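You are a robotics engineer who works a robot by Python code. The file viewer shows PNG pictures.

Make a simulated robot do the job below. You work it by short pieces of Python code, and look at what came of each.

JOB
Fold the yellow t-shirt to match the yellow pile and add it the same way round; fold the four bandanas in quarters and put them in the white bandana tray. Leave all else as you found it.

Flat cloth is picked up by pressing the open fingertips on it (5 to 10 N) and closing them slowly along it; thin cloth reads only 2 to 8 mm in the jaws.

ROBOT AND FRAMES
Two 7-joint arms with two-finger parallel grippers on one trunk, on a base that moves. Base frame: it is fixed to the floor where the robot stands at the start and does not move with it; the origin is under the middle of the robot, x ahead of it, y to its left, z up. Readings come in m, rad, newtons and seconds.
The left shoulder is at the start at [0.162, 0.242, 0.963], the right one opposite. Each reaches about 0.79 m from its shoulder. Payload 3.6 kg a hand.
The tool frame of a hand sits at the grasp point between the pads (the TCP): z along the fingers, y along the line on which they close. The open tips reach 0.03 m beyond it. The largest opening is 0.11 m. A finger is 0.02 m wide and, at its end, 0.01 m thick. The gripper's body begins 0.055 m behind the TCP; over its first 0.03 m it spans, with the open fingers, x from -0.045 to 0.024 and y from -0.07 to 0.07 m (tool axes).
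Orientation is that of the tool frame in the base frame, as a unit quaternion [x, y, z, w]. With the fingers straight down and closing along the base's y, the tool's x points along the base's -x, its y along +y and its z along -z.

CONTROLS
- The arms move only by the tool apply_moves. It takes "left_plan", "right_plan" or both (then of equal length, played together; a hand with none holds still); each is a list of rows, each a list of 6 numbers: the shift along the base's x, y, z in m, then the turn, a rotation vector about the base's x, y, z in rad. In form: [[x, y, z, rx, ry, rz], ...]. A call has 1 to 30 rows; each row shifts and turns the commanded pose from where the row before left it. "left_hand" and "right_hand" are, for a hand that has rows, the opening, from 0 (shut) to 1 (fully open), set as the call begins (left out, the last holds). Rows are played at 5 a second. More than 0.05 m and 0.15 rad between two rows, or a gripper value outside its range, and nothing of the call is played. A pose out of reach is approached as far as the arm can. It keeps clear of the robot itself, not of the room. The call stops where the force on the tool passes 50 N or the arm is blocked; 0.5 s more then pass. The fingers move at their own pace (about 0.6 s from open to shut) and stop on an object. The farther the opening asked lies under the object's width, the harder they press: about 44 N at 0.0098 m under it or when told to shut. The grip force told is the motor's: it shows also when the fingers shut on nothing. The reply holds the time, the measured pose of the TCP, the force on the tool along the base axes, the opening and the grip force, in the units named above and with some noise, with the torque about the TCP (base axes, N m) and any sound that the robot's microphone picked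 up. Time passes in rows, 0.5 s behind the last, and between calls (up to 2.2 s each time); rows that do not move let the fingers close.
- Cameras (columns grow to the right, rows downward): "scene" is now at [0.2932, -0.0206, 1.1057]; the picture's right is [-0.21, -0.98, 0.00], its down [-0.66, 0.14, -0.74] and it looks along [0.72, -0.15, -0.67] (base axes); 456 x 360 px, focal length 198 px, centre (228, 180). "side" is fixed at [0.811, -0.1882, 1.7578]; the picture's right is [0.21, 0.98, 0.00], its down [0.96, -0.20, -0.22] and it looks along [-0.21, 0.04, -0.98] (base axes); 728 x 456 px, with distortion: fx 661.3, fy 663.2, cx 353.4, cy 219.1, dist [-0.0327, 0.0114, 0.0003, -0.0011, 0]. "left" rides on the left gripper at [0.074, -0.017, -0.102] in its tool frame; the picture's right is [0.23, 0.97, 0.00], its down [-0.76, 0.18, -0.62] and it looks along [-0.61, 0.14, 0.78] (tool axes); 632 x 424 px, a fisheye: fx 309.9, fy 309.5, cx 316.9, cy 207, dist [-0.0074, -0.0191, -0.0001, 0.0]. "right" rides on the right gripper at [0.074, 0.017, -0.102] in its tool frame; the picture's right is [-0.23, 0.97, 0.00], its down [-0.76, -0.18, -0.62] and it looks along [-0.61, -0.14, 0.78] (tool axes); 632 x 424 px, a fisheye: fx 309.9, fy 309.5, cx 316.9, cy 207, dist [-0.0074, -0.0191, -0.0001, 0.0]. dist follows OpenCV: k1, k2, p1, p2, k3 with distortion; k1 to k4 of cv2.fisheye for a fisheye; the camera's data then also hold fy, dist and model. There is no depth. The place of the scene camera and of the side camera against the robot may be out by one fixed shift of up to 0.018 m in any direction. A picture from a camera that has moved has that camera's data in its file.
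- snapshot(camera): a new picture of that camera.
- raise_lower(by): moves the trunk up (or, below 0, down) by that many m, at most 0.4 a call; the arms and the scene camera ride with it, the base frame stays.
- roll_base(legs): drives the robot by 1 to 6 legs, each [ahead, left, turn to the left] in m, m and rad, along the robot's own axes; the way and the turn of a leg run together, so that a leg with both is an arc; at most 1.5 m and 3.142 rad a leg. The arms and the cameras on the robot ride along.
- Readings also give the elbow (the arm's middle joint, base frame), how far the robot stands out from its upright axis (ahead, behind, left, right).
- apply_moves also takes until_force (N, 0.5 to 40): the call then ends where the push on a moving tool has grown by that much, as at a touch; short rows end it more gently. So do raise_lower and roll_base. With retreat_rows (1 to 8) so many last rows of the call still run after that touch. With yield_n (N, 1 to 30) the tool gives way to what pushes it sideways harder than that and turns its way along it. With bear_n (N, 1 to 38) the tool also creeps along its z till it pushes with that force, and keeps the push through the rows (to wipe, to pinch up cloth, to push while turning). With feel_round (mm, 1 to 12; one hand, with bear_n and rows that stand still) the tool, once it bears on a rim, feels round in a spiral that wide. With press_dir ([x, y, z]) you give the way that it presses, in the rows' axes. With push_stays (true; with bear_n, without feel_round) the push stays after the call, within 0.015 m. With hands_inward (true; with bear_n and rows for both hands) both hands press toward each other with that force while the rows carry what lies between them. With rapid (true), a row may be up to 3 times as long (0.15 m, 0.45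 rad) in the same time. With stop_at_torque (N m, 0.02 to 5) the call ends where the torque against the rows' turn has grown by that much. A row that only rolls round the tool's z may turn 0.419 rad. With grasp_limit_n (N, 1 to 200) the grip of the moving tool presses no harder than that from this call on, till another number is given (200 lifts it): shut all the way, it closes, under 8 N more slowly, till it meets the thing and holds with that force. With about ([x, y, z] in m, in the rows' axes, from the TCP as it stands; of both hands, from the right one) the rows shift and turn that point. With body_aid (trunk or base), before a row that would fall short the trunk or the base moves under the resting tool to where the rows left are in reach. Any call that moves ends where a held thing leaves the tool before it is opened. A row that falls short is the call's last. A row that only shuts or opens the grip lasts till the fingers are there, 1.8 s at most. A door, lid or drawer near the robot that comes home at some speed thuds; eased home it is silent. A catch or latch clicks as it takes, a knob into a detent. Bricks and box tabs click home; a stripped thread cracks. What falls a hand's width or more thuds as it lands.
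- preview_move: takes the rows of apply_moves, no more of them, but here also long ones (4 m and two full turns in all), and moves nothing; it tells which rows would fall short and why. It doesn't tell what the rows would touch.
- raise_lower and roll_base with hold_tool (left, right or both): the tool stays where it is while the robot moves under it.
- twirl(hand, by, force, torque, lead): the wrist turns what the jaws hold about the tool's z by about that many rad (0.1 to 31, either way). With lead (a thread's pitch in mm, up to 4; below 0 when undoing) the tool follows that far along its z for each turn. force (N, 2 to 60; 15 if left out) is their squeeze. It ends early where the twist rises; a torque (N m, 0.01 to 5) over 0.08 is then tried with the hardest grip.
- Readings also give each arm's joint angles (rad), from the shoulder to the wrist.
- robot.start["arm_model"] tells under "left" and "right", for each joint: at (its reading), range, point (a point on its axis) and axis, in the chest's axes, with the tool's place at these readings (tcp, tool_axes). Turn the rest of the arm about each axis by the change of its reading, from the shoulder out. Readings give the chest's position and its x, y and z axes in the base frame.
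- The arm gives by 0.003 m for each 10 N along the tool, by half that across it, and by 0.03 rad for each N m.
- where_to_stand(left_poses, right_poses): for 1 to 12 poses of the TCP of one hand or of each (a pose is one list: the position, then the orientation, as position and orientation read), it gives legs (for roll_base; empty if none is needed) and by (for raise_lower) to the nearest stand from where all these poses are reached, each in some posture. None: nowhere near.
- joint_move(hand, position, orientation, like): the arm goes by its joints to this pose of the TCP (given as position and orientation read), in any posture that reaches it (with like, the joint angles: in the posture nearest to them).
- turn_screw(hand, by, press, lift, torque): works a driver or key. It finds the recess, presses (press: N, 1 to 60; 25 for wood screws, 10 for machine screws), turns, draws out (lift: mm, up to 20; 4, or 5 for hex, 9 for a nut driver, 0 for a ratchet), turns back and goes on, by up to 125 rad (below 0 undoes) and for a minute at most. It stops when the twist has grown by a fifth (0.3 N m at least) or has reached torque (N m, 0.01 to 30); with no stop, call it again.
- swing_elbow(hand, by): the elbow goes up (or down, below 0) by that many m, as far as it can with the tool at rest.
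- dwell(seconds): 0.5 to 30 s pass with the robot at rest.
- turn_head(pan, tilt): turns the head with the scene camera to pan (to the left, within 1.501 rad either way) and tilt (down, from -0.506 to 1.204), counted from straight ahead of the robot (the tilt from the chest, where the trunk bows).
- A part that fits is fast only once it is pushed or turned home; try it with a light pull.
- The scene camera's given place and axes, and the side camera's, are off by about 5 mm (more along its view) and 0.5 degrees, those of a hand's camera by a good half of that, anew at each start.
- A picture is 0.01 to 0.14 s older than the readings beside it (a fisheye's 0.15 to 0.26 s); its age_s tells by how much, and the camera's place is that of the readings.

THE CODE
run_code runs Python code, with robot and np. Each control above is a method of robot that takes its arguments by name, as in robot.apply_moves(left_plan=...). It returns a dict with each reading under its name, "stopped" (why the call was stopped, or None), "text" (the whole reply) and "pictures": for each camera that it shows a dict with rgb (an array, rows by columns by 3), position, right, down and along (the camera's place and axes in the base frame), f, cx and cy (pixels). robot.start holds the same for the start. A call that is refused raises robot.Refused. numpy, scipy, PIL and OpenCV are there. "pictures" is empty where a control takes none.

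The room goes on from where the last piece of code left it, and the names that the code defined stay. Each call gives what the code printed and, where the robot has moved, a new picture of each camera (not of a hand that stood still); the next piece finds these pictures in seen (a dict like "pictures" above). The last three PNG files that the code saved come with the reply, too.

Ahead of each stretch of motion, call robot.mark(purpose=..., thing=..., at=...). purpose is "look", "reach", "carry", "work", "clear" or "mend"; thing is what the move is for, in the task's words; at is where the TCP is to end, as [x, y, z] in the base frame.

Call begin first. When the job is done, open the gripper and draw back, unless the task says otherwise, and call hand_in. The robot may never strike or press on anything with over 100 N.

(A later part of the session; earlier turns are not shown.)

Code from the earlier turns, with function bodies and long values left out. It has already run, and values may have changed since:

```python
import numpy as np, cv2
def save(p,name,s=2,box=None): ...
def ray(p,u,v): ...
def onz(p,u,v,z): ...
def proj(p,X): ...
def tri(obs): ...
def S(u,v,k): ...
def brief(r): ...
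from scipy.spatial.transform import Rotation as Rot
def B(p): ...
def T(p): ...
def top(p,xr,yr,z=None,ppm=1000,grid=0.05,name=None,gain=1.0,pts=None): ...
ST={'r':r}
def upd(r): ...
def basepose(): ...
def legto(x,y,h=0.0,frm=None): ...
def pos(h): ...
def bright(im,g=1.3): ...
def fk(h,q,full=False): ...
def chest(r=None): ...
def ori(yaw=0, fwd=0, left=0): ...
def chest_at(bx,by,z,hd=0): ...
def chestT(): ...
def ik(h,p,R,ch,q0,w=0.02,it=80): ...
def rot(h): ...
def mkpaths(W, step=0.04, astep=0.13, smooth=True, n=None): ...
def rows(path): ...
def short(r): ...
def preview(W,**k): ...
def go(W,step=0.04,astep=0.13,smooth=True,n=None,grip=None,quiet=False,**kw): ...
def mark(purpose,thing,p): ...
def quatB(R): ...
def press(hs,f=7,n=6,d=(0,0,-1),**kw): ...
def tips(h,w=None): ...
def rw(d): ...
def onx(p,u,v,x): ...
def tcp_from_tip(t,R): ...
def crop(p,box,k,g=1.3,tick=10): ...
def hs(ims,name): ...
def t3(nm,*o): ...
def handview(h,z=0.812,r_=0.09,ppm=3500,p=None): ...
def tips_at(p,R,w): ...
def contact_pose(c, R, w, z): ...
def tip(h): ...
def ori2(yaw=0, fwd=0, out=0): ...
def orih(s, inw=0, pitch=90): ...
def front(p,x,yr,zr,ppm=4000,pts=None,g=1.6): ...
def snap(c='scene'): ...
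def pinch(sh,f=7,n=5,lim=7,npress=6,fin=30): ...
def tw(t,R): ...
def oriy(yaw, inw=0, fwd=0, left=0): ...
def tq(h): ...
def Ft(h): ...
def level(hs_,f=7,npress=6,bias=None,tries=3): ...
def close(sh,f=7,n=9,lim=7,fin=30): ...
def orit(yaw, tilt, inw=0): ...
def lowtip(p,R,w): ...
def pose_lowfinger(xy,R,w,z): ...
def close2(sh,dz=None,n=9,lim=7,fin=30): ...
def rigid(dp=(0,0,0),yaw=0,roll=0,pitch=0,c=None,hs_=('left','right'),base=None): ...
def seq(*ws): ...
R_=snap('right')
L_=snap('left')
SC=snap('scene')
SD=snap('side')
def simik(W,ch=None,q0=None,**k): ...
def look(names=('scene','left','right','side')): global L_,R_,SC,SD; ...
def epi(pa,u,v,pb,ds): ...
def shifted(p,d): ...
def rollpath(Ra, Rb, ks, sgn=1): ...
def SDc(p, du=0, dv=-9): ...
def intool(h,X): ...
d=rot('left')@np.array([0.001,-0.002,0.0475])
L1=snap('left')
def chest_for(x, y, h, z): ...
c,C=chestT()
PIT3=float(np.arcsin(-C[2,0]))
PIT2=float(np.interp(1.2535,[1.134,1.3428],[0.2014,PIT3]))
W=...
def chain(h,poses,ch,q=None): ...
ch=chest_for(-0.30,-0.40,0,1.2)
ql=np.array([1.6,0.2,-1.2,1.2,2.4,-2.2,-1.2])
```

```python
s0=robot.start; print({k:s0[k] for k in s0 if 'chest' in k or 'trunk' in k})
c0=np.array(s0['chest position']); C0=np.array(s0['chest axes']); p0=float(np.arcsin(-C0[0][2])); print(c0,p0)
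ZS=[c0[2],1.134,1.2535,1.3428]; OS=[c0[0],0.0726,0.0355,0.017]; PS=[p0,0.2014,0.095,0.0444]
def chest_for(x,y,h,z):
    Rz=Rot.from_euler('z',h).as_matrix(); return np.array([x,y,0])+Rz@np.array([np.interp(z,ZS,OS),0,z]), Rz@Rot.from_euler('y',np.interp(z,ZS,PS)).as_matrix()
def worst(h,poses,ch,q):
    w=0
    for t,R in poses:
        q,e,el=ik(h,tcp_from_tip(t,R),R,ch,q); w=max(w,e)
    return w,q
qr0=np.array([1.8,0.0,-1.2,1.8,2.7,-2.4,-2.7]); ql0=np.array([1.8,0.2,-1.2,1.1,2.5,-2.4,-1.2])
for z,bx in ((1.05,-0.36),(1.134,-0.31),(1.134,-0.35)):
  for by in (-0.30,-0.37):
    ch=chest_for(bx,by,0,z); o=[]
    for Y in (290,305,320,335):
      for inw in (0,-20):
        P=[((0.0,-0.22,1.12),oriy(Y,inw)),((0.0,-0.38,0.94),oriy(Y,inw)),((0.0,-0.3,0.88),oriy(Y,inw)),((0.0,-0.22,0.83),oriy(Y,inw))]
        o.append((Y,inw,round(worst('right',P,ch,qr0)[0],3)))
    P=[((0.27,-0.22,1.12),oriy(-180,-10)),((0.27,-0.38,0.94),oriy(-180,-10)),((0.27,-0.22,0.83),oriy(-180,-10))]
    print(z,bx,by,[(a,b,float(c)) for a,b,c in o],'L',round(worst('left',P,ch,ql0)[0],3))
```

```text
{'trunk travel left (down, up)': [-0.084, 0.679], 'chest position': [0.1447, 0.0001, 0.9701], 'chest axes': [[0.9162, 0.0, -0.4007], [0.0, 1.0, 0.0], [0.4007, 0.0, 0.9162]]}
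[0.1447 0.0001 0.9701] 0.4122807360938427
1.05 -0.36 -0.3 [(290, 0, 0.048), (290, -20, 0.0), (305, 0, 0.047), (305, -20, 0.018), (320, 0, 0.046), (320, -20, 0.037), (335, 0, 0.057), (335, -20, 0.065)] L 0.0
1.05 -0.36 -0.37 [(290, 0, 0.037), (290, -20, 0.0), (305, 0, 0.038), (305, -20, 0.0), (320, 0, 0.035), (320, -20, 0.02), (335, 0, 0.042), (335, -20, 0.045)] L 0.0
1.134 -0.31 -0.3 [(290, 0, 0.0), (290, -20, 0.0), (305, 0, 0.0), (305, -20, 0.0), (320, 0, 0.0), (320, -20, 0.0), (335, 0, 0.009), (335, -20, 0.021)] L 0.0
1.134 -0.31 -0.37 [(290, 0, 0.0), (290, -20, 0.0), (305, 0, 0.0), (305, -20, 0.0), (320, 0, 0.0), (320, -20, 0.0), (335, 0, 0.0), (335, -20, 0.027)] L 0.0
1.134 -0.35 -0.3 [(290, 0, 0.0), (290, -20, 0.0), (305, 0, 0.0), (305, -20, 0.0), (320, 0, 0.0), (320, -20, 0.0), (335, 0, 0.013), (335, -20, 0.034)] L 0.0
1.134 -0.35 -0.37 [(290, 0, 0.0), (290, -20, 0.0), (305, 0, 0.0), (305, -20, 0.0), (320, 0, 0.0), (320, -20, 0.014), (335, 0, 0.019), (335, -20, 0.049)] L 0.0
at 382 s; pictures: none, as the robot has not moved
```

```python
W={'left':[tw((0.135,-0.52,1.14),oriy(-104,70)),tw((0.16,-0.50,1.20),oriy(-122,35)),tw((0.20,-0.53,1.25),oriy(-150,5)),tw((0.225,-0.57,1.27),oriy(-172,-15))],
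   'right':[tw((0.055,-0.63,1.295),oriy(321,0)),tw((0.03,-0.62,1.285),oriy(321,0)),tw((0.005,-0.61,1.275),oriy(321,0)),tw((-0.01,-0.60,1.27),oriy(321,0))]}
simik(W); preview(W)
ch=chest_for(-0.32,-0.33,0,1.134)
for s,(ya,yb) in ((-1,(-0.22,-0.39)),(1,(-0.39,-0.22))):
    print(s)
    chain('right',[((0.0,ya,1.12),oriy(320)),((0.0,yb,0.94),oriy(320)),((0.0,(ya+yb)/2,0.89),oriy(320,-10,0,s*12)),((0.0,ya,0.83),oriy(320,-10,0,s*30))],ch,qr0)
    chain('left',[((0.27,ya,1.12),oriy(-180,-10)),((0.27,yb,0.94),oriy(-180)),((0.27,ya,0.83),oriy(-180,0,0,s*30))],ch,ql0)
```

```text
left worst 0.0001 min [ 0.49  0.29 -1.05  1.2   2.41 -2.84 -0.8 ] max [ 1.57  0.63 -0.24  1.51  2.84 -2.1  -0.3 ] low elbow [-0.11 -0.34  1.09]
right worst 0.0002 min [ 1.75 -0.08 -1.21  1.5   2.69 -2.58 -2.98] max [ 1.78  0.01 -1.18  1.72  2.78 -2.43 -2.8 ] low elbow [ 0.04 -0.87  1.39]
rows 19 every row is in reach
-1
   right [ 0.   -0.22  1.12] [ 2.1  -0.19 -1.17  1.55  2.84 -2.44 -2.78] 0.0001 [ 0.05 -0.49  1.24]
   right [ 0.   -0.39  0.94] [ 1.55  0.37 -1.26  2.32  2.49 -2.41 -2.75] 0.0 [ 0.07 -0.66  1.07]
   right [ 0.   -0.3   0.89] [ 1.45  0.06 -1.38  1.94  2.42 -2.43 -2.77] 0.0 [ 0.07 -0.56  1.04]
   right [ 0.   -0.22  0.83] [ 1.4  -0.38 -1.57  1.3   2.49 -2.64 -2.74] 0.0053 [ 0.03 -0.43  1.03]
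   left [ 0.27 -0.22  1.12] [ 1.98  0.3  -1.21  1.25  2.48 -2.52 -1.21] 0.0 [ 0.07 -0.02  1.2 ]
   left [ 0.27 -0.39  0.94] [ 1.67 -0.24 -1.13  0.71  1.94 -2.23 -1.47] 0.0002 [ 0.07 -0.19  1.11]
   left [ 0.27 -0.22  0.83] [ 1.12  0.42 -0.78  1.31  1.88 -1.84 -1.96] 0.0 [0.02 0.02 0.97]
1
   right [ 0.   -0.39  1.12] [ 2.16  0.39 -1.24  2.12  2.84 -2.16 -2.98] 0.0262 [ 0.04 -0.67  1.25]
   right [ 0.   -0.22  0.94] [ 1.77 -0.14 -1.48  1.79  2.28 -2.04 -2.96] 0.0001 [ 0.08 -0.5   1.13]
   right [ 0.   -0.3   0.89] [ 1.02  0.2  -1.    2.19  2.16 -2.47 -2.98] 0.0 [ 0.01 -0.61  0.93]
   right [ 0.   -0.39  0.83] [ 0.5   0.27 -0.5   2.43  2.4  -2.84 -2.98] 0.0643 [-0.11 -0.64  0.85]
   left [ 0.27 -0.39  1.12] [ 2.05 -0.26 -1.16  0.64  2.23 -2.4  -1.34] 0.0002 [ 0.05 -0.19  1.22]
   left [ 0.27 -0.22  0.94] [ 1.59  0.31 -1.16  1.28  2.17 -2.36 -1.37] 0.0 [ 0.07 -0.02  1.09]
   left [ 0.27 -0.39  0.83] [ 1.59 -0.38 -1.64  0.58  1.95 -2.2  -1.41] 0.0556 [ 0.04 -0.23  1.07]
at 382 s; pictures: scene, side
```

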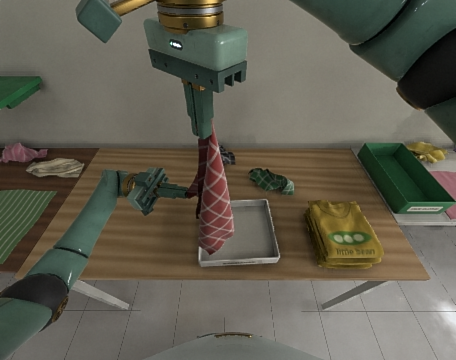

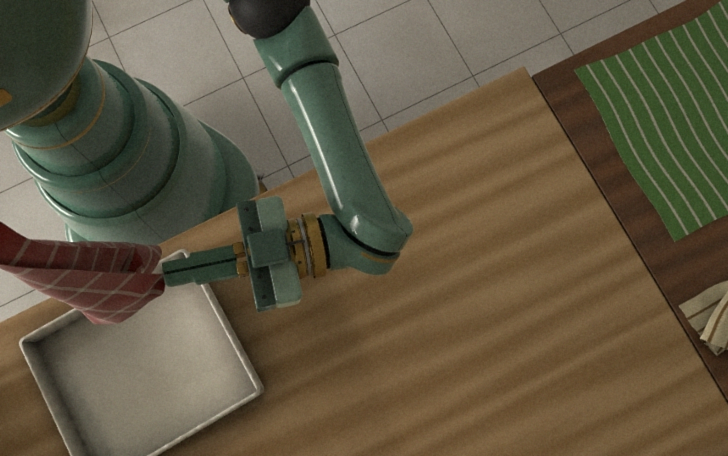

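```python
mark('work','red bandana: spread by two corners',(0.22,-0.57,1.30))
go(W,astep=0.13)
look()
hs([bright(L_['rgb'],1.3),bright(R_['rgb'],1.3)],'a.png')
```

```text
t=385.8 stop=None
  L p=[ 0.2166 -0.5711  1.2992] z=[ 0.26  0.04 -0.97] y=[ 0.14 -0.99 -0.  ] F=[ 0.2 -0.1 -0.2] w=0.0017 g=27.6
  R p=[-0.0103 -0.6004  1.3001] z=[ 0. -0. -1.] y=[0.63 0.78 0.  ] F=[-0.2  0.4  0. ] w=0.0017 g=27.0
left joints allow a turn about the tool's z of: [2.269, -4.887]
right joints allow a turn about the tool's z of: [6.283, -0.349]
at 388 s; pictures: scene, right, left, side, a.png
```

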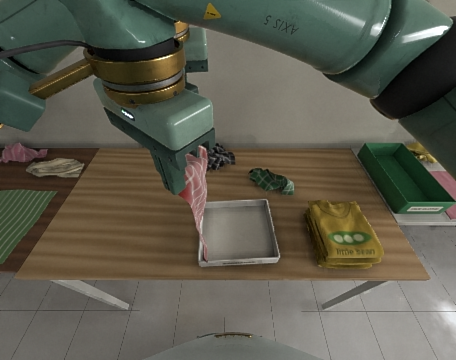

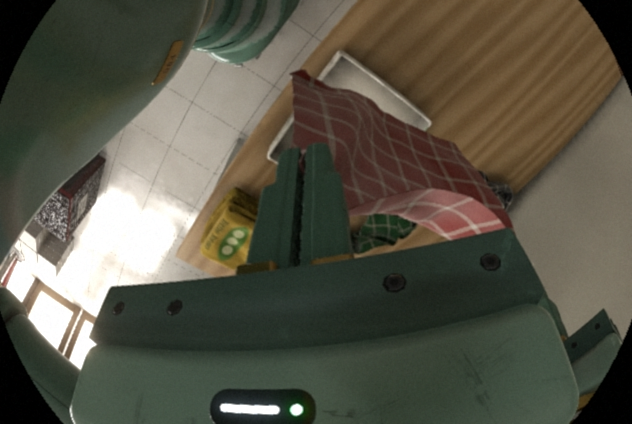

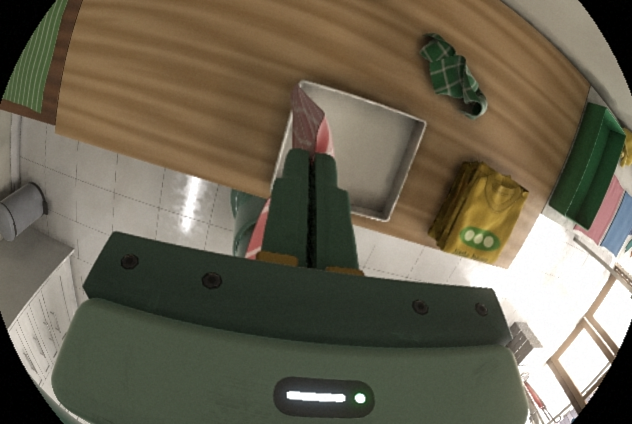

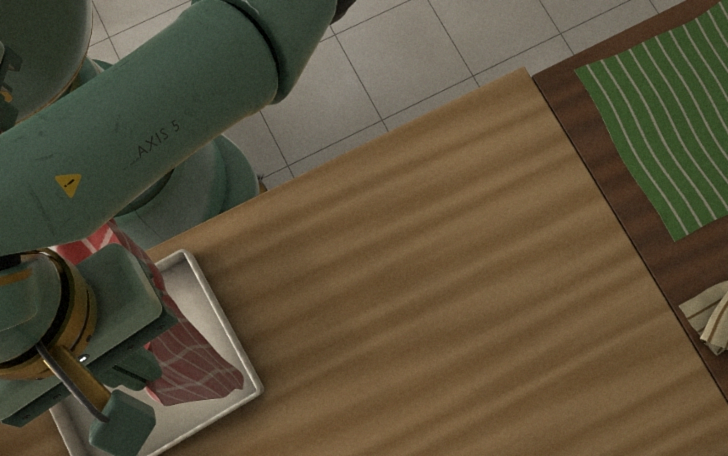

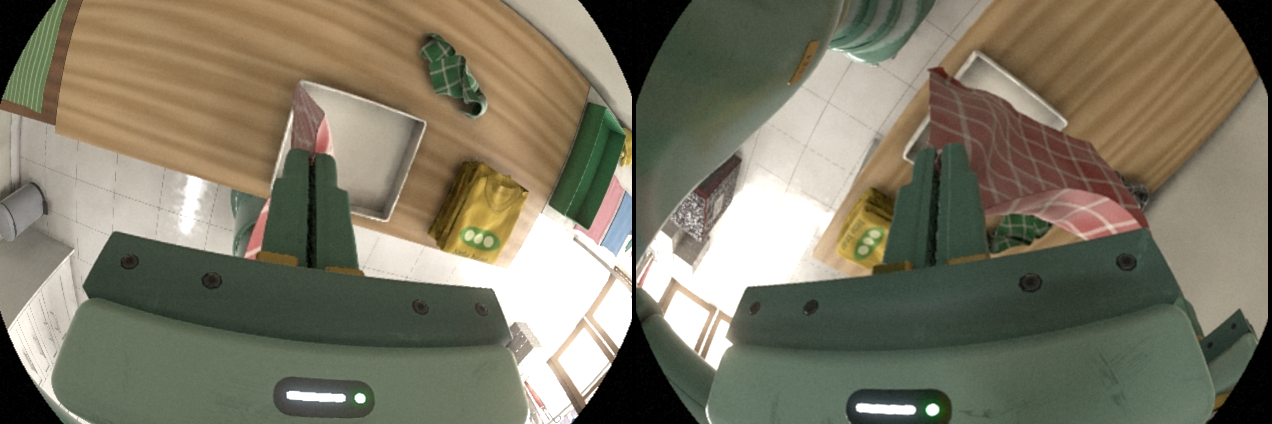

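```python
mark('carry','red bandana to the table edge',(0.25,-0.21,1.14))
r=upd(robot.roll_base(legs=[legto(-0.305,-0.315,0.0)])); print(basepose())
r=upd(robot.raise_lower(by=-0.155)); short(r); print(chestT()[0])
tl,tr=tip('left'),tip('right'); print(tl,tr)
W={'left':[tw((0.252,-0.225,1.115),oriy(-180,-8))],'right':[tw((-0.010,-0.225,1.113),oriy(322,-5))]}
simik(W); go(W,step=0.012)
look()
hs([bright(L_['rgb'],1.3),bright(R_['rgb'],1.3)],'a.png')
```

```text
[-0.3054 -0.3153 -0.0007]
t=394.4 stop=None
  L p=[ 0.2131 -0.2112  1.1454] z=[ 0.26  0.04 -0.97] y=[ 0.14 -0.99  0.  ] F=[ 0.2 -0.1 -0.3] w=0.0017 g=27.5
  R p=[-0.0137 -0.2386  1.1458] z=[ 0.01 -0.   -1.  ] y=[0.63 0.77 0.  ] F=[-0.6  0.5 -0.5] w=0.0017 g=26.4
[-0.2519 -0.3179  1.1892]
[ 0.2208 -0.2101  1.1164] [-0.0135 -0.2387  1.1158]
left worst 0.0001 min [ 1.93  0.35 -1.46  1.38  2.3  -2.19 -1.33] max [ 1.98  0.47 -1.42  1.68  2.38 -2.12 -1.07] low elbow [0.06 0.   1.26]
right worst 0.0 min [ 1.89 -0.08 -1.28  1.76  2.64 -2.22 -2.92] max [ 1.97 -0.08 -1.24  1.81  2.66 -2.21 -2.86] low elbow [ 0.07 -0.51  1.25]
t=396.0 stop=None
  L p=[ 0.2487 -0.225   1.1434] z=[ 0.14 -0.   -0.99] y=[-0. -1.  0.] F=[-0.1 -0.1  0. ] w=0.0017 g=27.0
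  R p=[-0.0074 -0.2265  1.1423] z=[-0.08  0.06 -1.  ] y=[0.62 0.79 0.  ] F=[-0.2  0.1 -0.2] w=0.0017 g=26.6
left joints allow a turn about the tool's z of: [2.094, -4.887]
right joints allow a turn about the tool's z of: [6.283, -0.524]
at 397 s; pictures: scene, right, left, side, a.png
```

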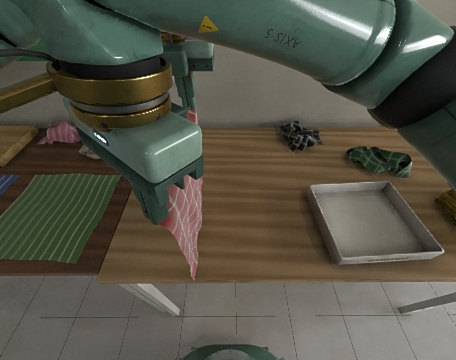

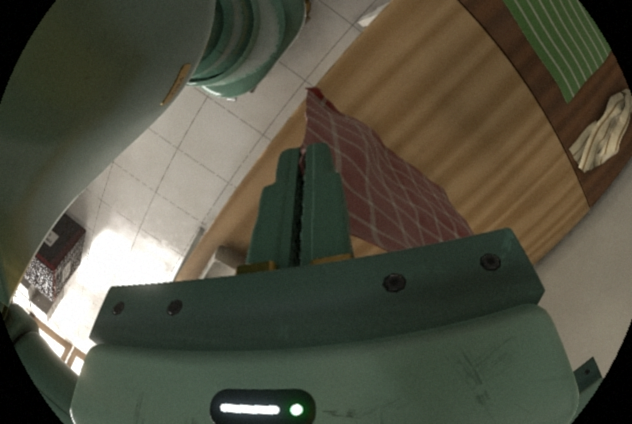

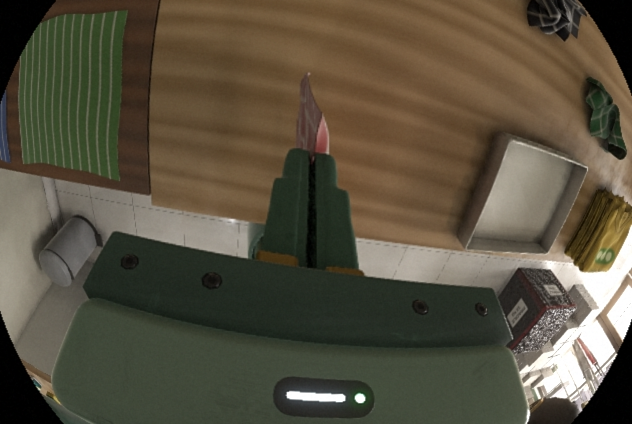

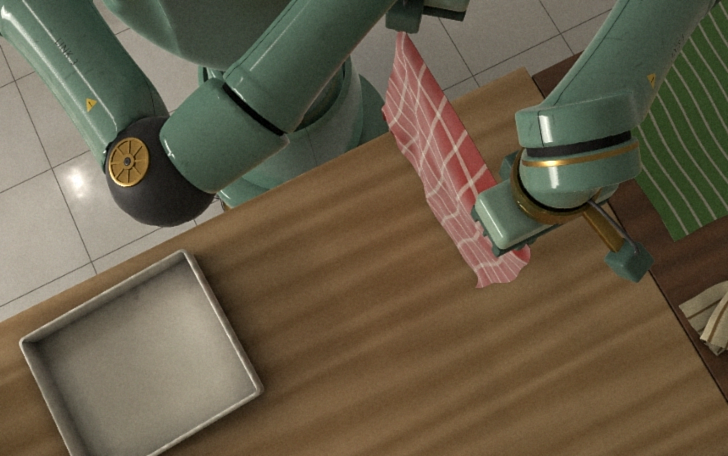

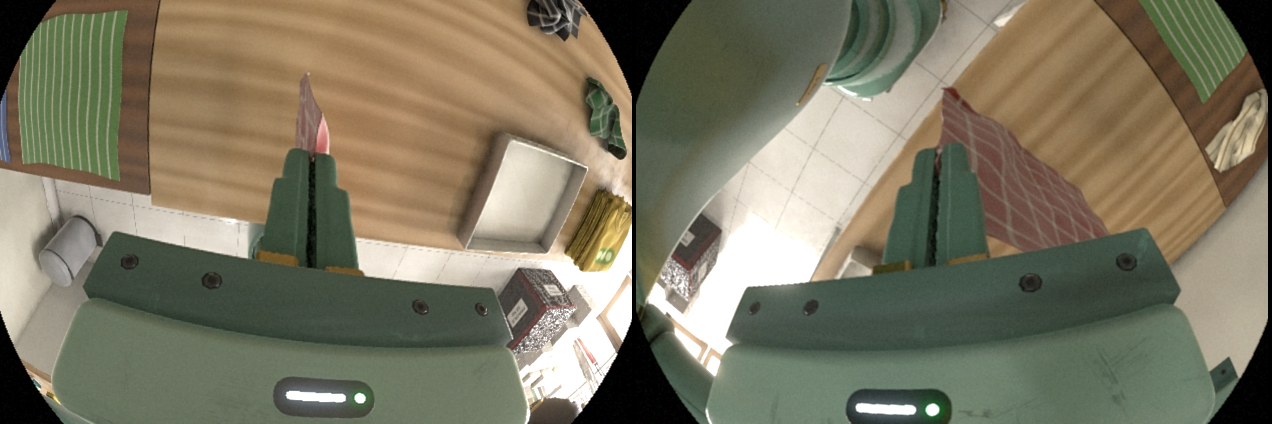

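```python
hs([crop(SD,(360,10,560,300),3,g=1.3),crop(R_,(280,70,480,260),4,g=1.5)],'c.png')
t3('near bottom',(SC,194,280),(R_,308,89),(SD,383,110))
t3('far bottom',(L_,308,73),(SD,478,287))
t3('far bottom b',(L_,308,73),(SD,512,283))
print(tip('left'),tip('right'))
```

```text
near bottom [-0.0073 -0.2379  0.8622] [0.0028, 0.0056, 0.0058]
far bottom [ 0.2747 -0.228   0.8331] [0.0065, 0.0065]
far bottom b [ 0.2907 -0.2242  0.9885] [0.0074, 0.0074]
[ 0.2529 -0.2251  1.1137] [-0.0096 -0.2247  1.1124]
at 397 s; pictures: c.png
```

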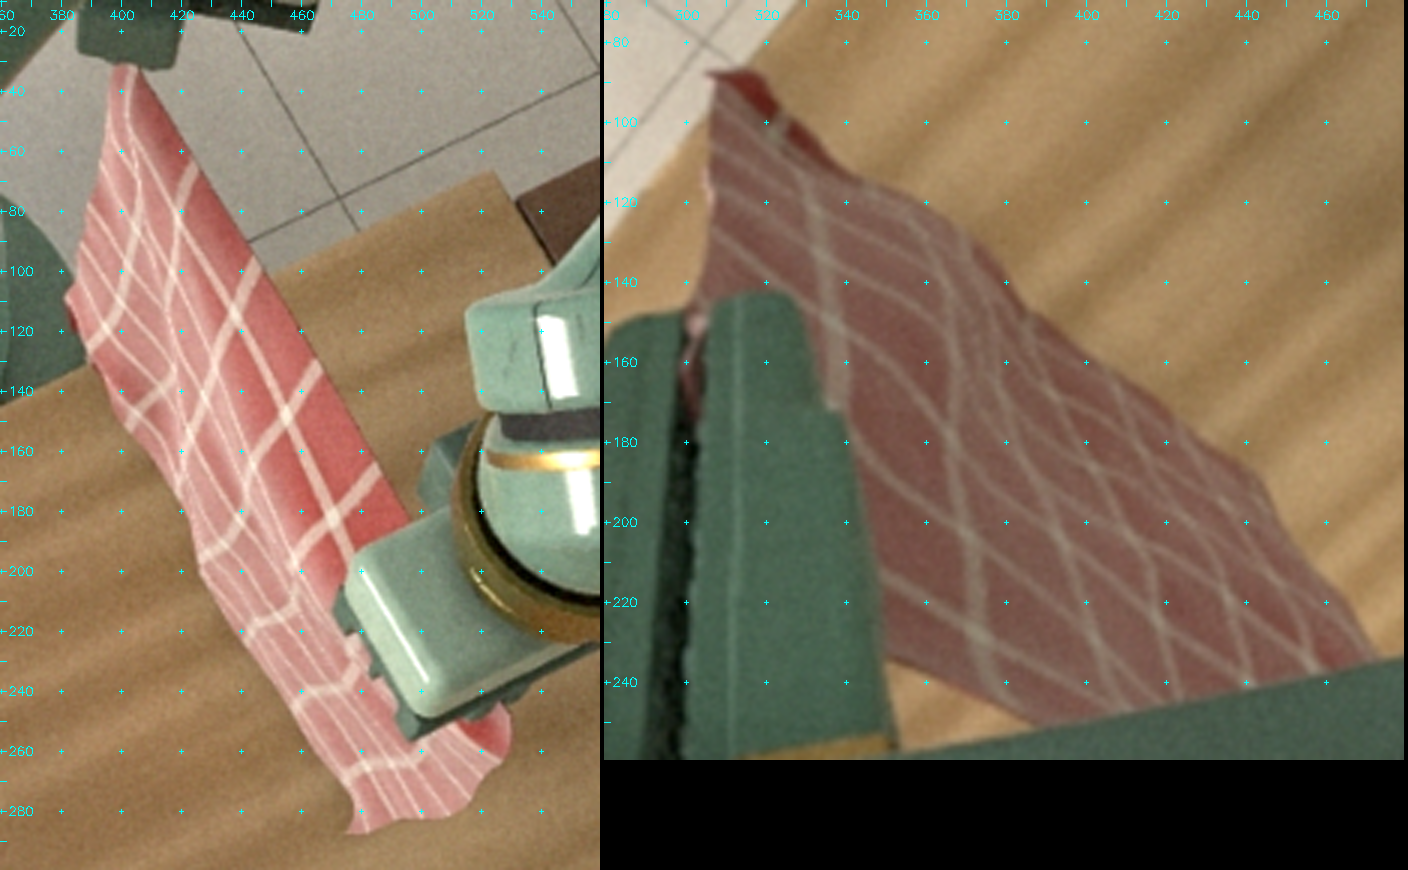

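```python
def nf(y,z,tilt=0,xl=0.240,xr=-0.021,li=-8,ri=-5,Y=322): return {'left':tw((xl,y,z),oriy(-180,li,0,tilt)),'right':tw((xr,y,z-0.001),oriy(Y,ri,0,tilt))}
W=seq(nf(-0.245,1.088),nf(-0.33,1.012,-4),nf(-0.418,0.935,-8,li=-12))
simik(W,step=0.02); preview(W,step=0.02)
```

```text
left worst 0.0 min [ 1.55 -0.06 -1.44  1.19  1.74 -2.19 -1.35] max [ 1.93  0.35 -1.42  1.45  2.38 -1.73 -1.28] low elbow [ 0.07 -0.13  1.14]
right worst 0.0 min [ 1.41 -0.09 -1.41  1.76  2.33 -2.32 -2.89] max [ 1.85  0.48 -1.2   2.38  2.65 -2.24 -2.81] low elbow [ 0.05 -0.68  1.1 ]
rows 14 every row is in reach
at 397 s; pictures: scene, side
```

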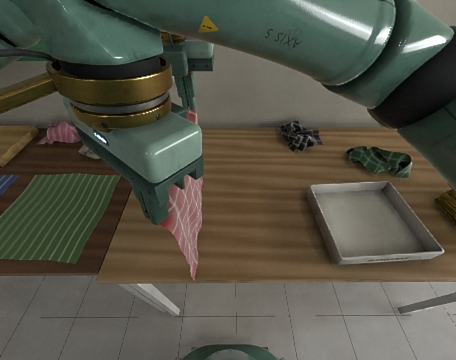

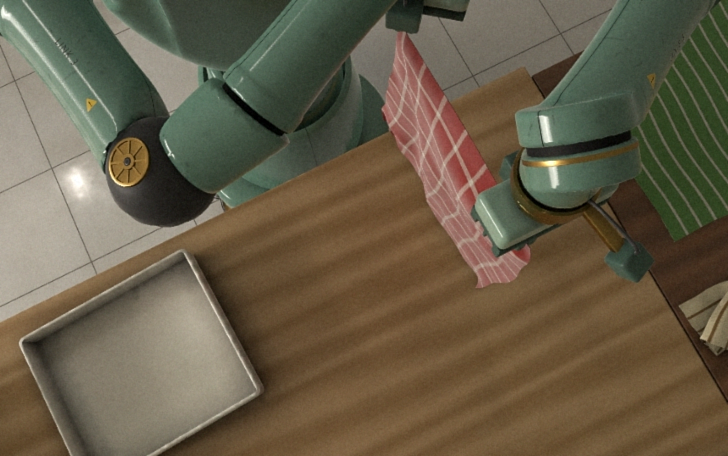

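```python
mark('work','red bandana: first fold',(0.24,-0.27,0.85))
go(W,step=0.02)
look()
hs([top(SD,(-0.06,0.32),(-0.48,-0.18),ppm=2000,gain=1.3,grid=0.02),top(L_,(-0.06,0.32),(-0.48,-0.18),ppm=2000,gain=1.3,grid=0.02),top(R_,(-0.06,0.32),(-0.48,-0.18),ppm=2000,gain=1.3,grid=0.02)],'c.png')
```

```text
t=400.2 stop=None
  L p=[ 0.2335 -0.4139  0.9642] z=[ 0.21 -0.14 -0.97] y=[-0.   -0.99  0.14] F=[0.1 0.1 0. ] w=0.0017 g=26.8
  R p=[-0.0195 -0.4161  0.9642] z=[-0.06 -0.09 -0.99] y=[ 0.61  0.78 -0.11] F=[ 0.1  0.2 -0.1] w=0.0017 g=26.8
left joints allow a turn about the tool's z of: [1.571, -4.887]
right joints allow a turn about the tool's z of: [5.585, -0.349]
at 400 s; pictures: scene, right, left, side, c.png
```

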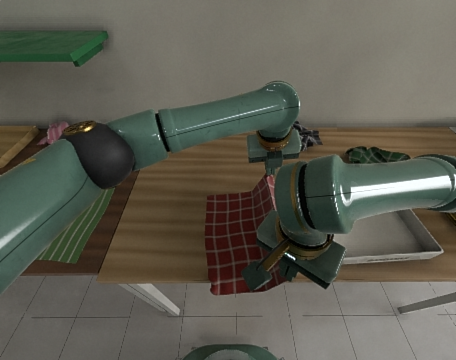

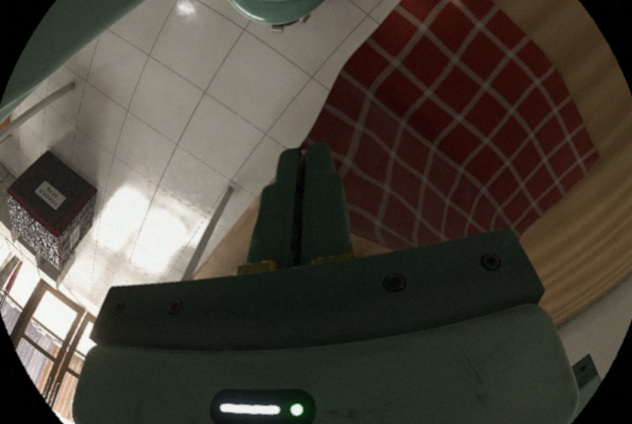

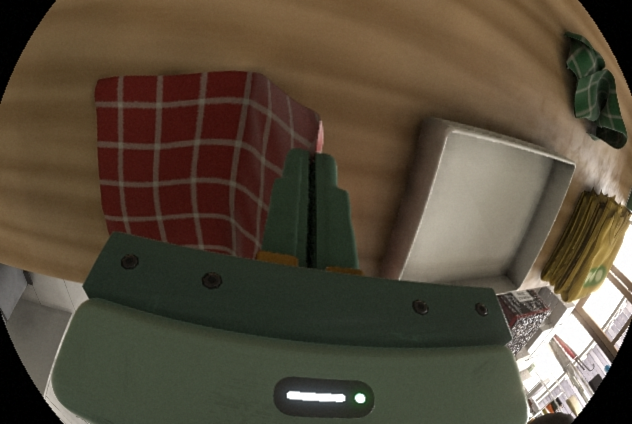

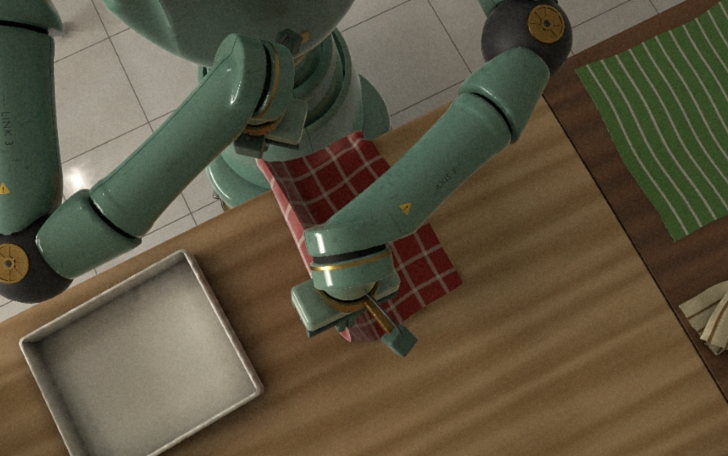

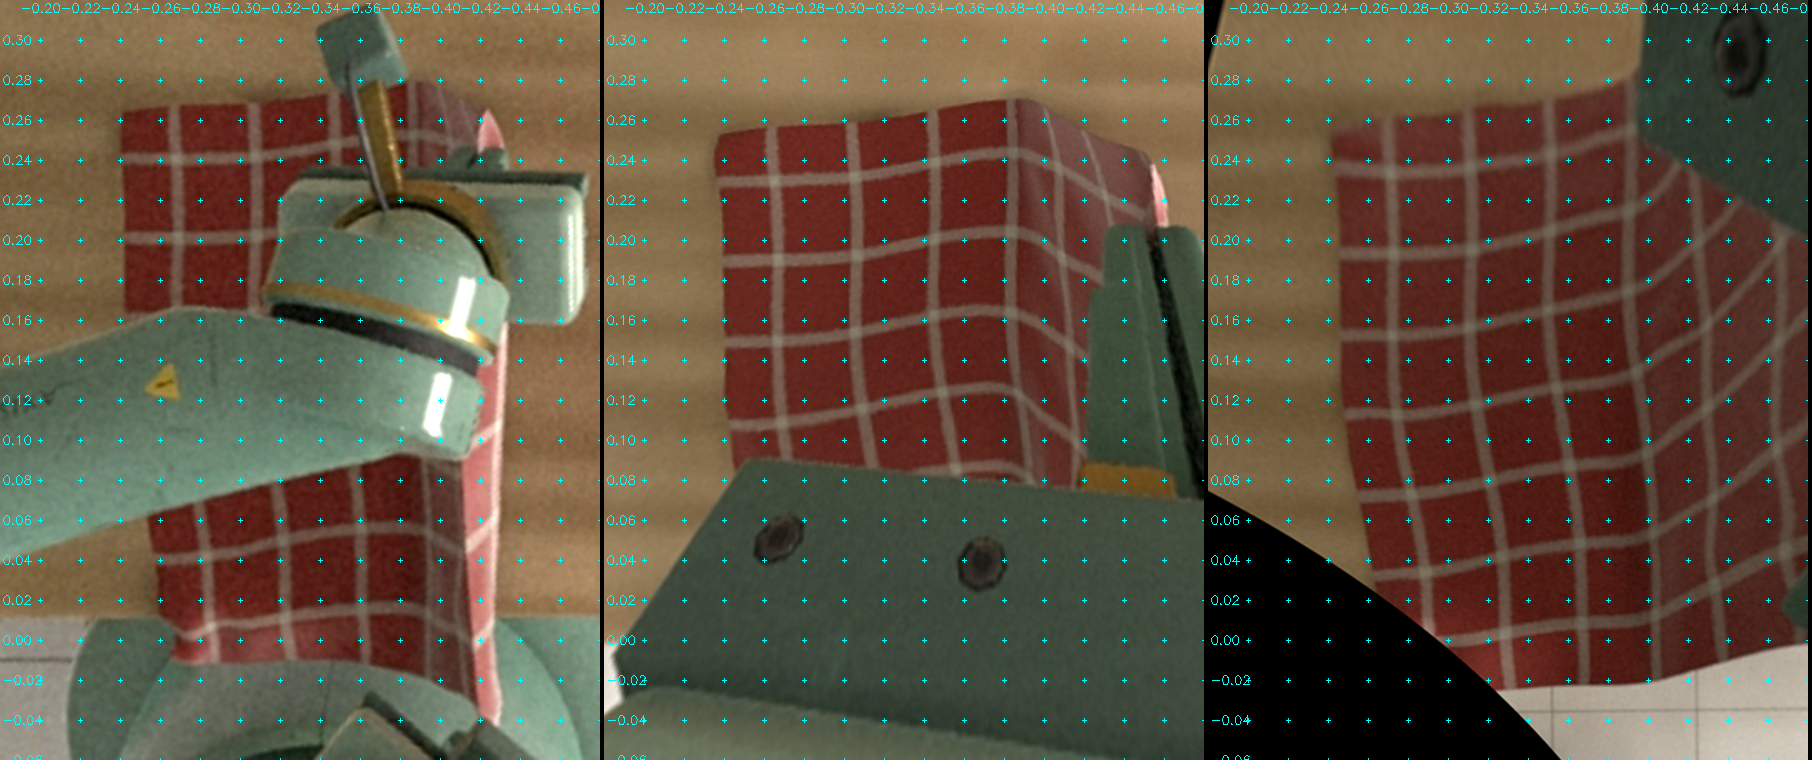

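```python
def nf2(y,z,tilt,k,li=-8,ri=-5,Y=322,sk=0.013,dx=0.005):
    return {'left':tw((0.240+dx*k,y+sk*k,z),oriy(-180+5*k,li,0,tilt)),'right':tw((-0.021+dx*k,y-sk*k,z-0.001),oriy(Y+3*k,ri,0,tilt))}
W=seq(nf2(-0.365,0.925,-12,0.3),nf2(-0.305,0.885,-22,0.7),nf2(-0.272,0.84,-30,1),nf2(-0.262,0.819,-33,1,li=-4))
simik(W,step=0.02); go(W,step=0.02)
look()
hs([top(SD,(-0.06,0.32),(-0.48,-0.18),ppm=2000,gain=1.3,grid=0.02),top(L_,(-0.06,0.32),(-0.48,-0.18),ppm=2000,gain=1.3,grid=0.02),top(R_,(-0.06,0.32),(-0.48,-0.18),ppm=2000,gain=1.3,grid=0.02)],'c.png')
hs([crop(L_,(200,60,520,300),3,g=1.6),crop(R_,(200,60,520,300),3,g=1.9)],'a.png')
```

```text
left worst 0.0001 min [ 1.11 -0.06 -1.44  1.19  1.67 -1.73 -2.  ] max [ 1.54  0.52 -1.19  1.52  1.79 -1.28 -1.35] low elbow [0.01 0.05 1.03]
right worst 0.0 min [ 1.31 -0.28 -1.81  1.43  2.33 -2.45 -2.9 ] max [ 1.46  0.48 -1.42  2.38  2.36 -2.32 -2.81] low elbow [ 0.03 -0.45  1.06]
t=403.3 stop=None
  L p=[ 0.2435 -0.2329  0.8439] z=[ 0.07 -0.53 -0.84] y=[ 0.09 -0.84  0.54] F=[-0.1  0.   0.6] w=0.0017 g=27.4
  R p=[-0.0125 -0.2598  0.8443] z=[-0.08 -0.5  -0.86] y=[ 0.57  0.69 -0.45] F=[-0.1  0.3  0. ] w=0.0017 g=26.2
left joints allow a turn about the tool's z of: [1.047, -5.76]
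right joints allow a turn about the tool's z of: [6.283, -0.349]
at 404 s; pictures: scene, right, left, side, c.png, a.png
```

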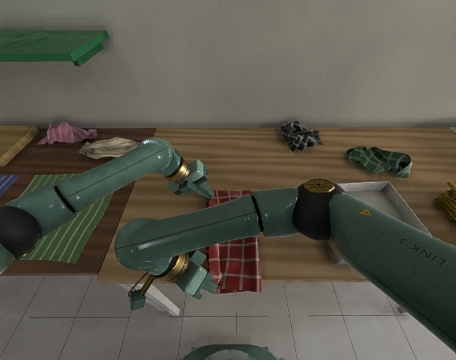

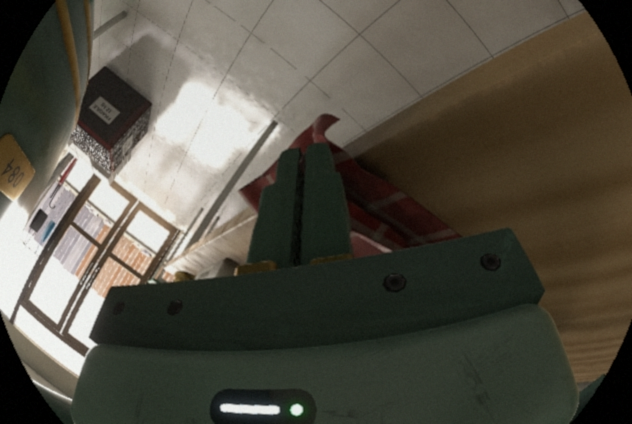

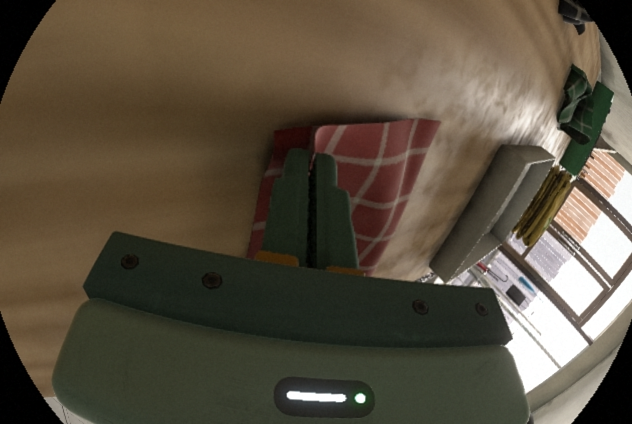

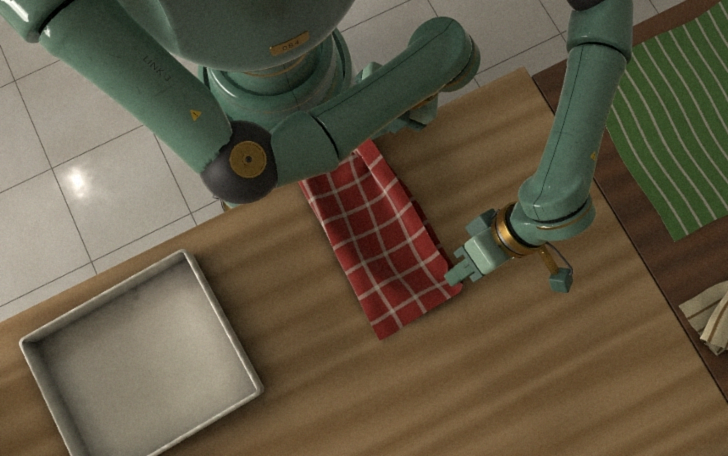

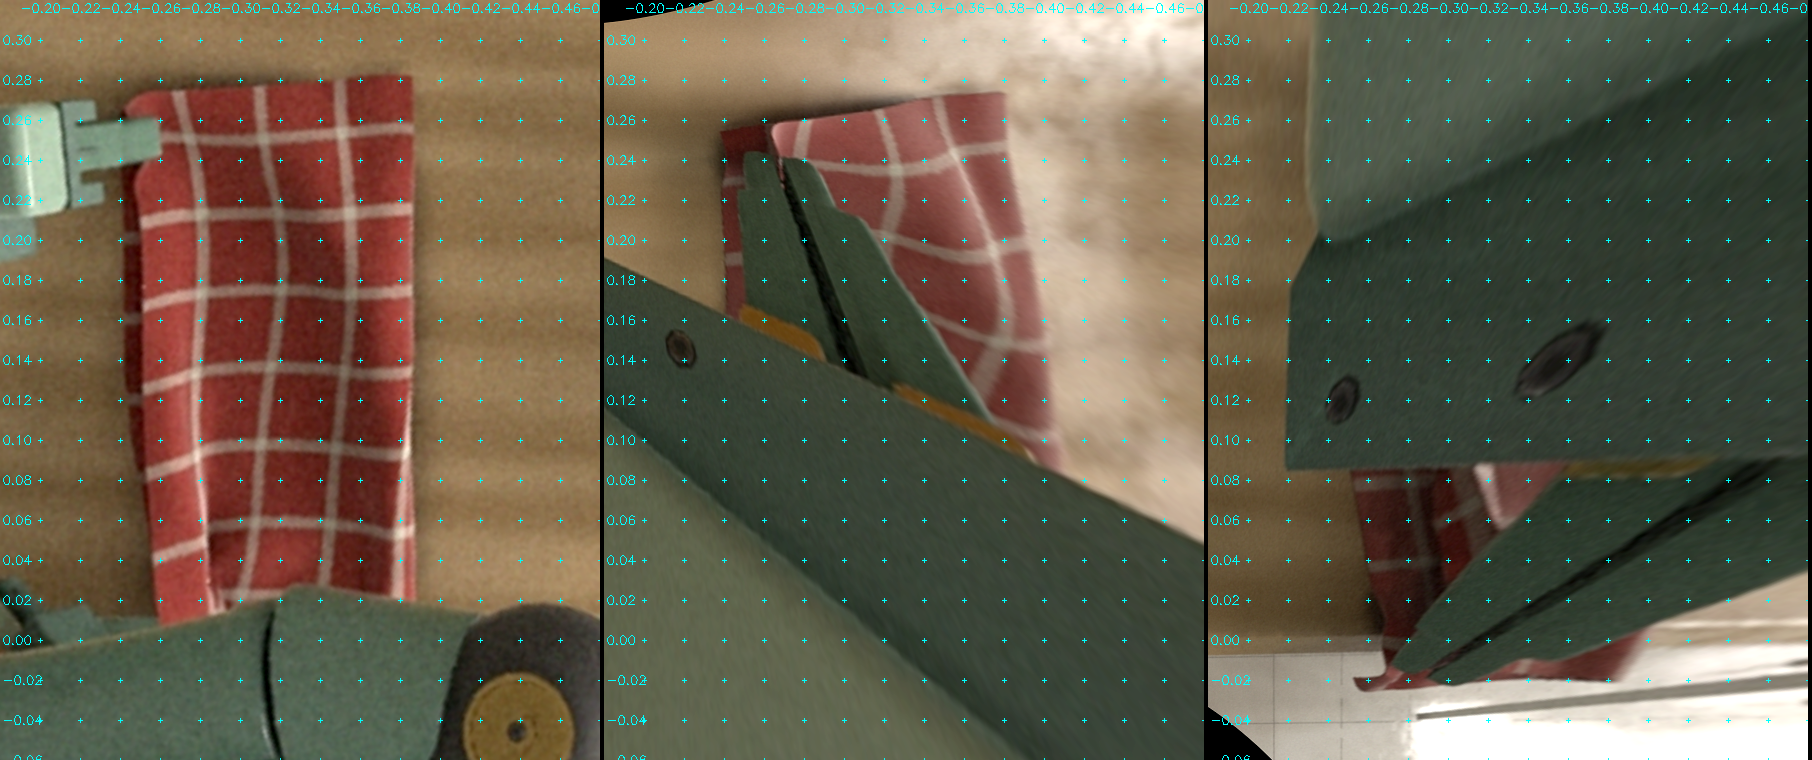

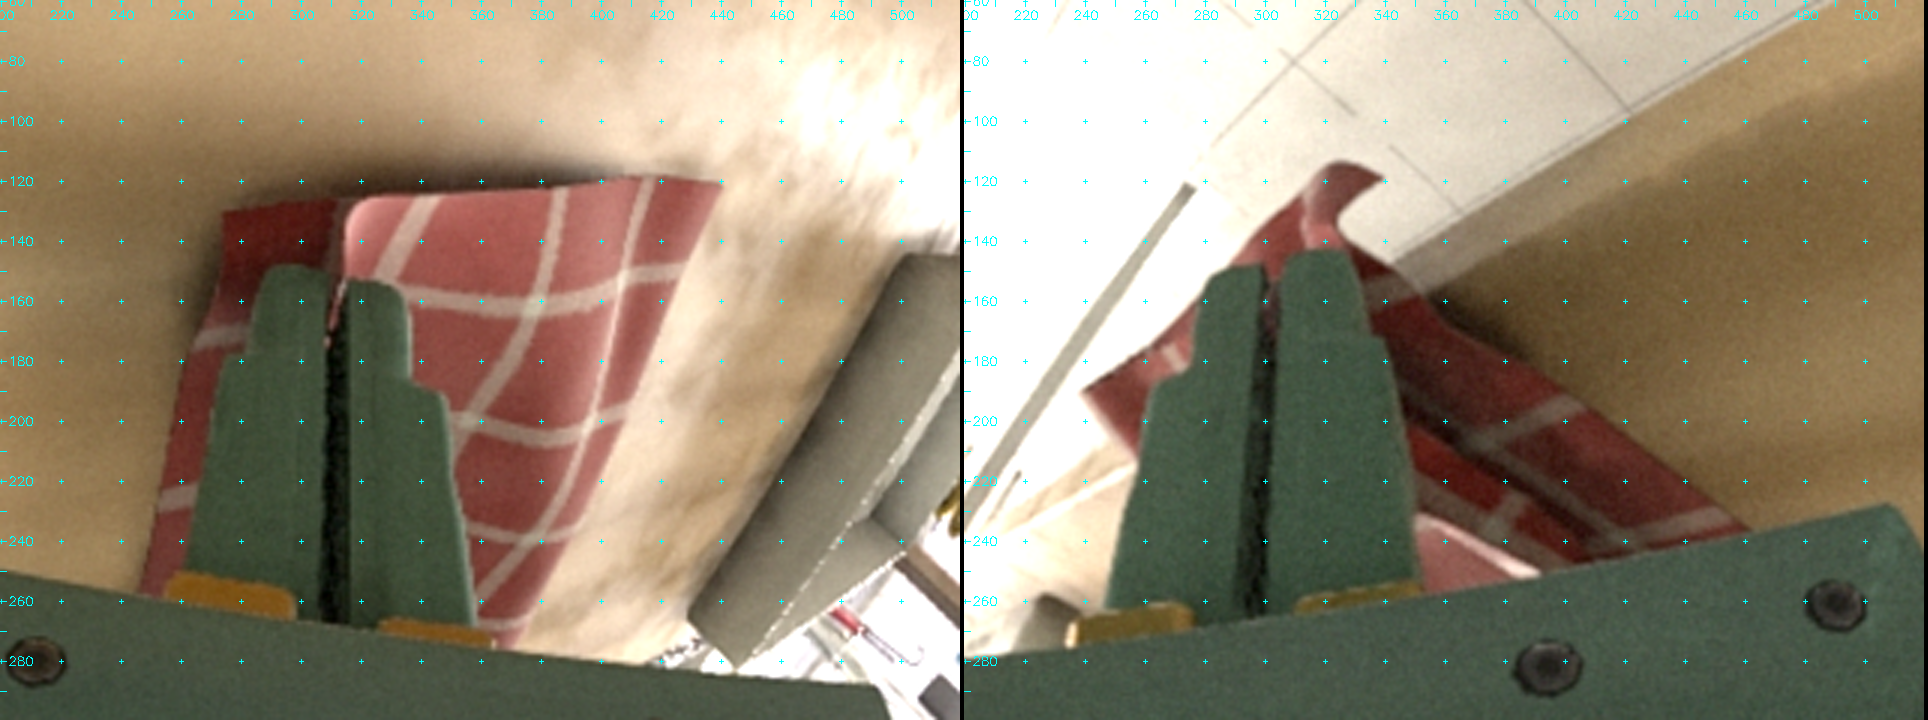

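```python
mark('clear','red bandana',(0.1,-0.2,0.98))
Rl_,Rr_=rot('left'),rot('right')
go({'left':[(pos('left')+[0,0.003,0.001],None),(pos('left')+[0,0.02,0.008],None),(pos('left')+[0,0.035,0.04],None)],
    'right':[(pos('right')+[0,0.002,0.002],None),(pos('right')+[-0.005,0.012,0.015],None),(pos('right')+[-0.008,0.02,0.055],None)]},step=0.014,grip={'left':0.022,'right':0.022},quiet=True)
W={'left':[tw((0.22,-0.18,0.90),oriy(-160,0,0,-20)),tw((0.18,-0.17,0.93),oriy(-135,5,10,-10)),tw((0.13,-0.19,0.95),oriy(-110,10,25,-5)),tw((0.09,-0.22,0.95),orih(1,15,40))],
   'right':[tw((-0.01,-0.30,0.91),oriy(270,0,0,-10)),tw((0.02,-0.37,0.93),oriy(210,0,10)),tw((0.06,-0.42,0.95),oriy(150,5,25)),tw((0.09,-0.43,0.95),orih(-1,15,40))]}
simik(W,astep=0.145); preview(W,astep=0.145)
look()
hs([top(SD,(-0.06,0.32),(-0.48,-0.18),ppm=2000,gain=1.3,grid=0.02),top(L_,(-0.06,0.32),(-0.48,-0.18),ppm=2000,gain=1.3,grid=0.02),top(R_,(-0.06,0.32),(-0.48,-0.18),ppm=2000,gain=1.3,grid=0.02)],'c.png')
```

```text
left worst 0.0311 min [ 1.15  0.62 -1.47  1.48  1.11 -1.84 -1.96] max [ 1.46  0.88 -1.14  2.49  2.   -1.38  0.6 ] low elbow [0.   0.08 1.05]
right worst 0.035 min [ 1.19 -0.35 -1.82  1.45  1.09 -2.45 -2.84] max [ 1.85  0.79 -1.38  2.49  2.52 -1.7   0.5 ] low elbow [-0.02 -0.76  1.07]
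rows 30 left hand would fall short: row 28, 29, 30 (row 28: joint 4 at its end (1 is at the shoulder); short by 0.007 m and 0.052 rad; the last pose is in reach with the trunk moved by 0.25 m; with body_aid the robot looks for a place from which the rows are in reach)
right hand would fall short: row 25, 26, 27, 28, 29, 30 (row 25: joint 4 at its end (1 is at the shoulder); short by 0.004 m and 0.14 rad; the last pose is in reach with the trunk moved by 0.05 m; with body_aid the robot looks for a place from which the rows are in reach)
at 405 s; pictures: scene, right, left, side, c.png
```

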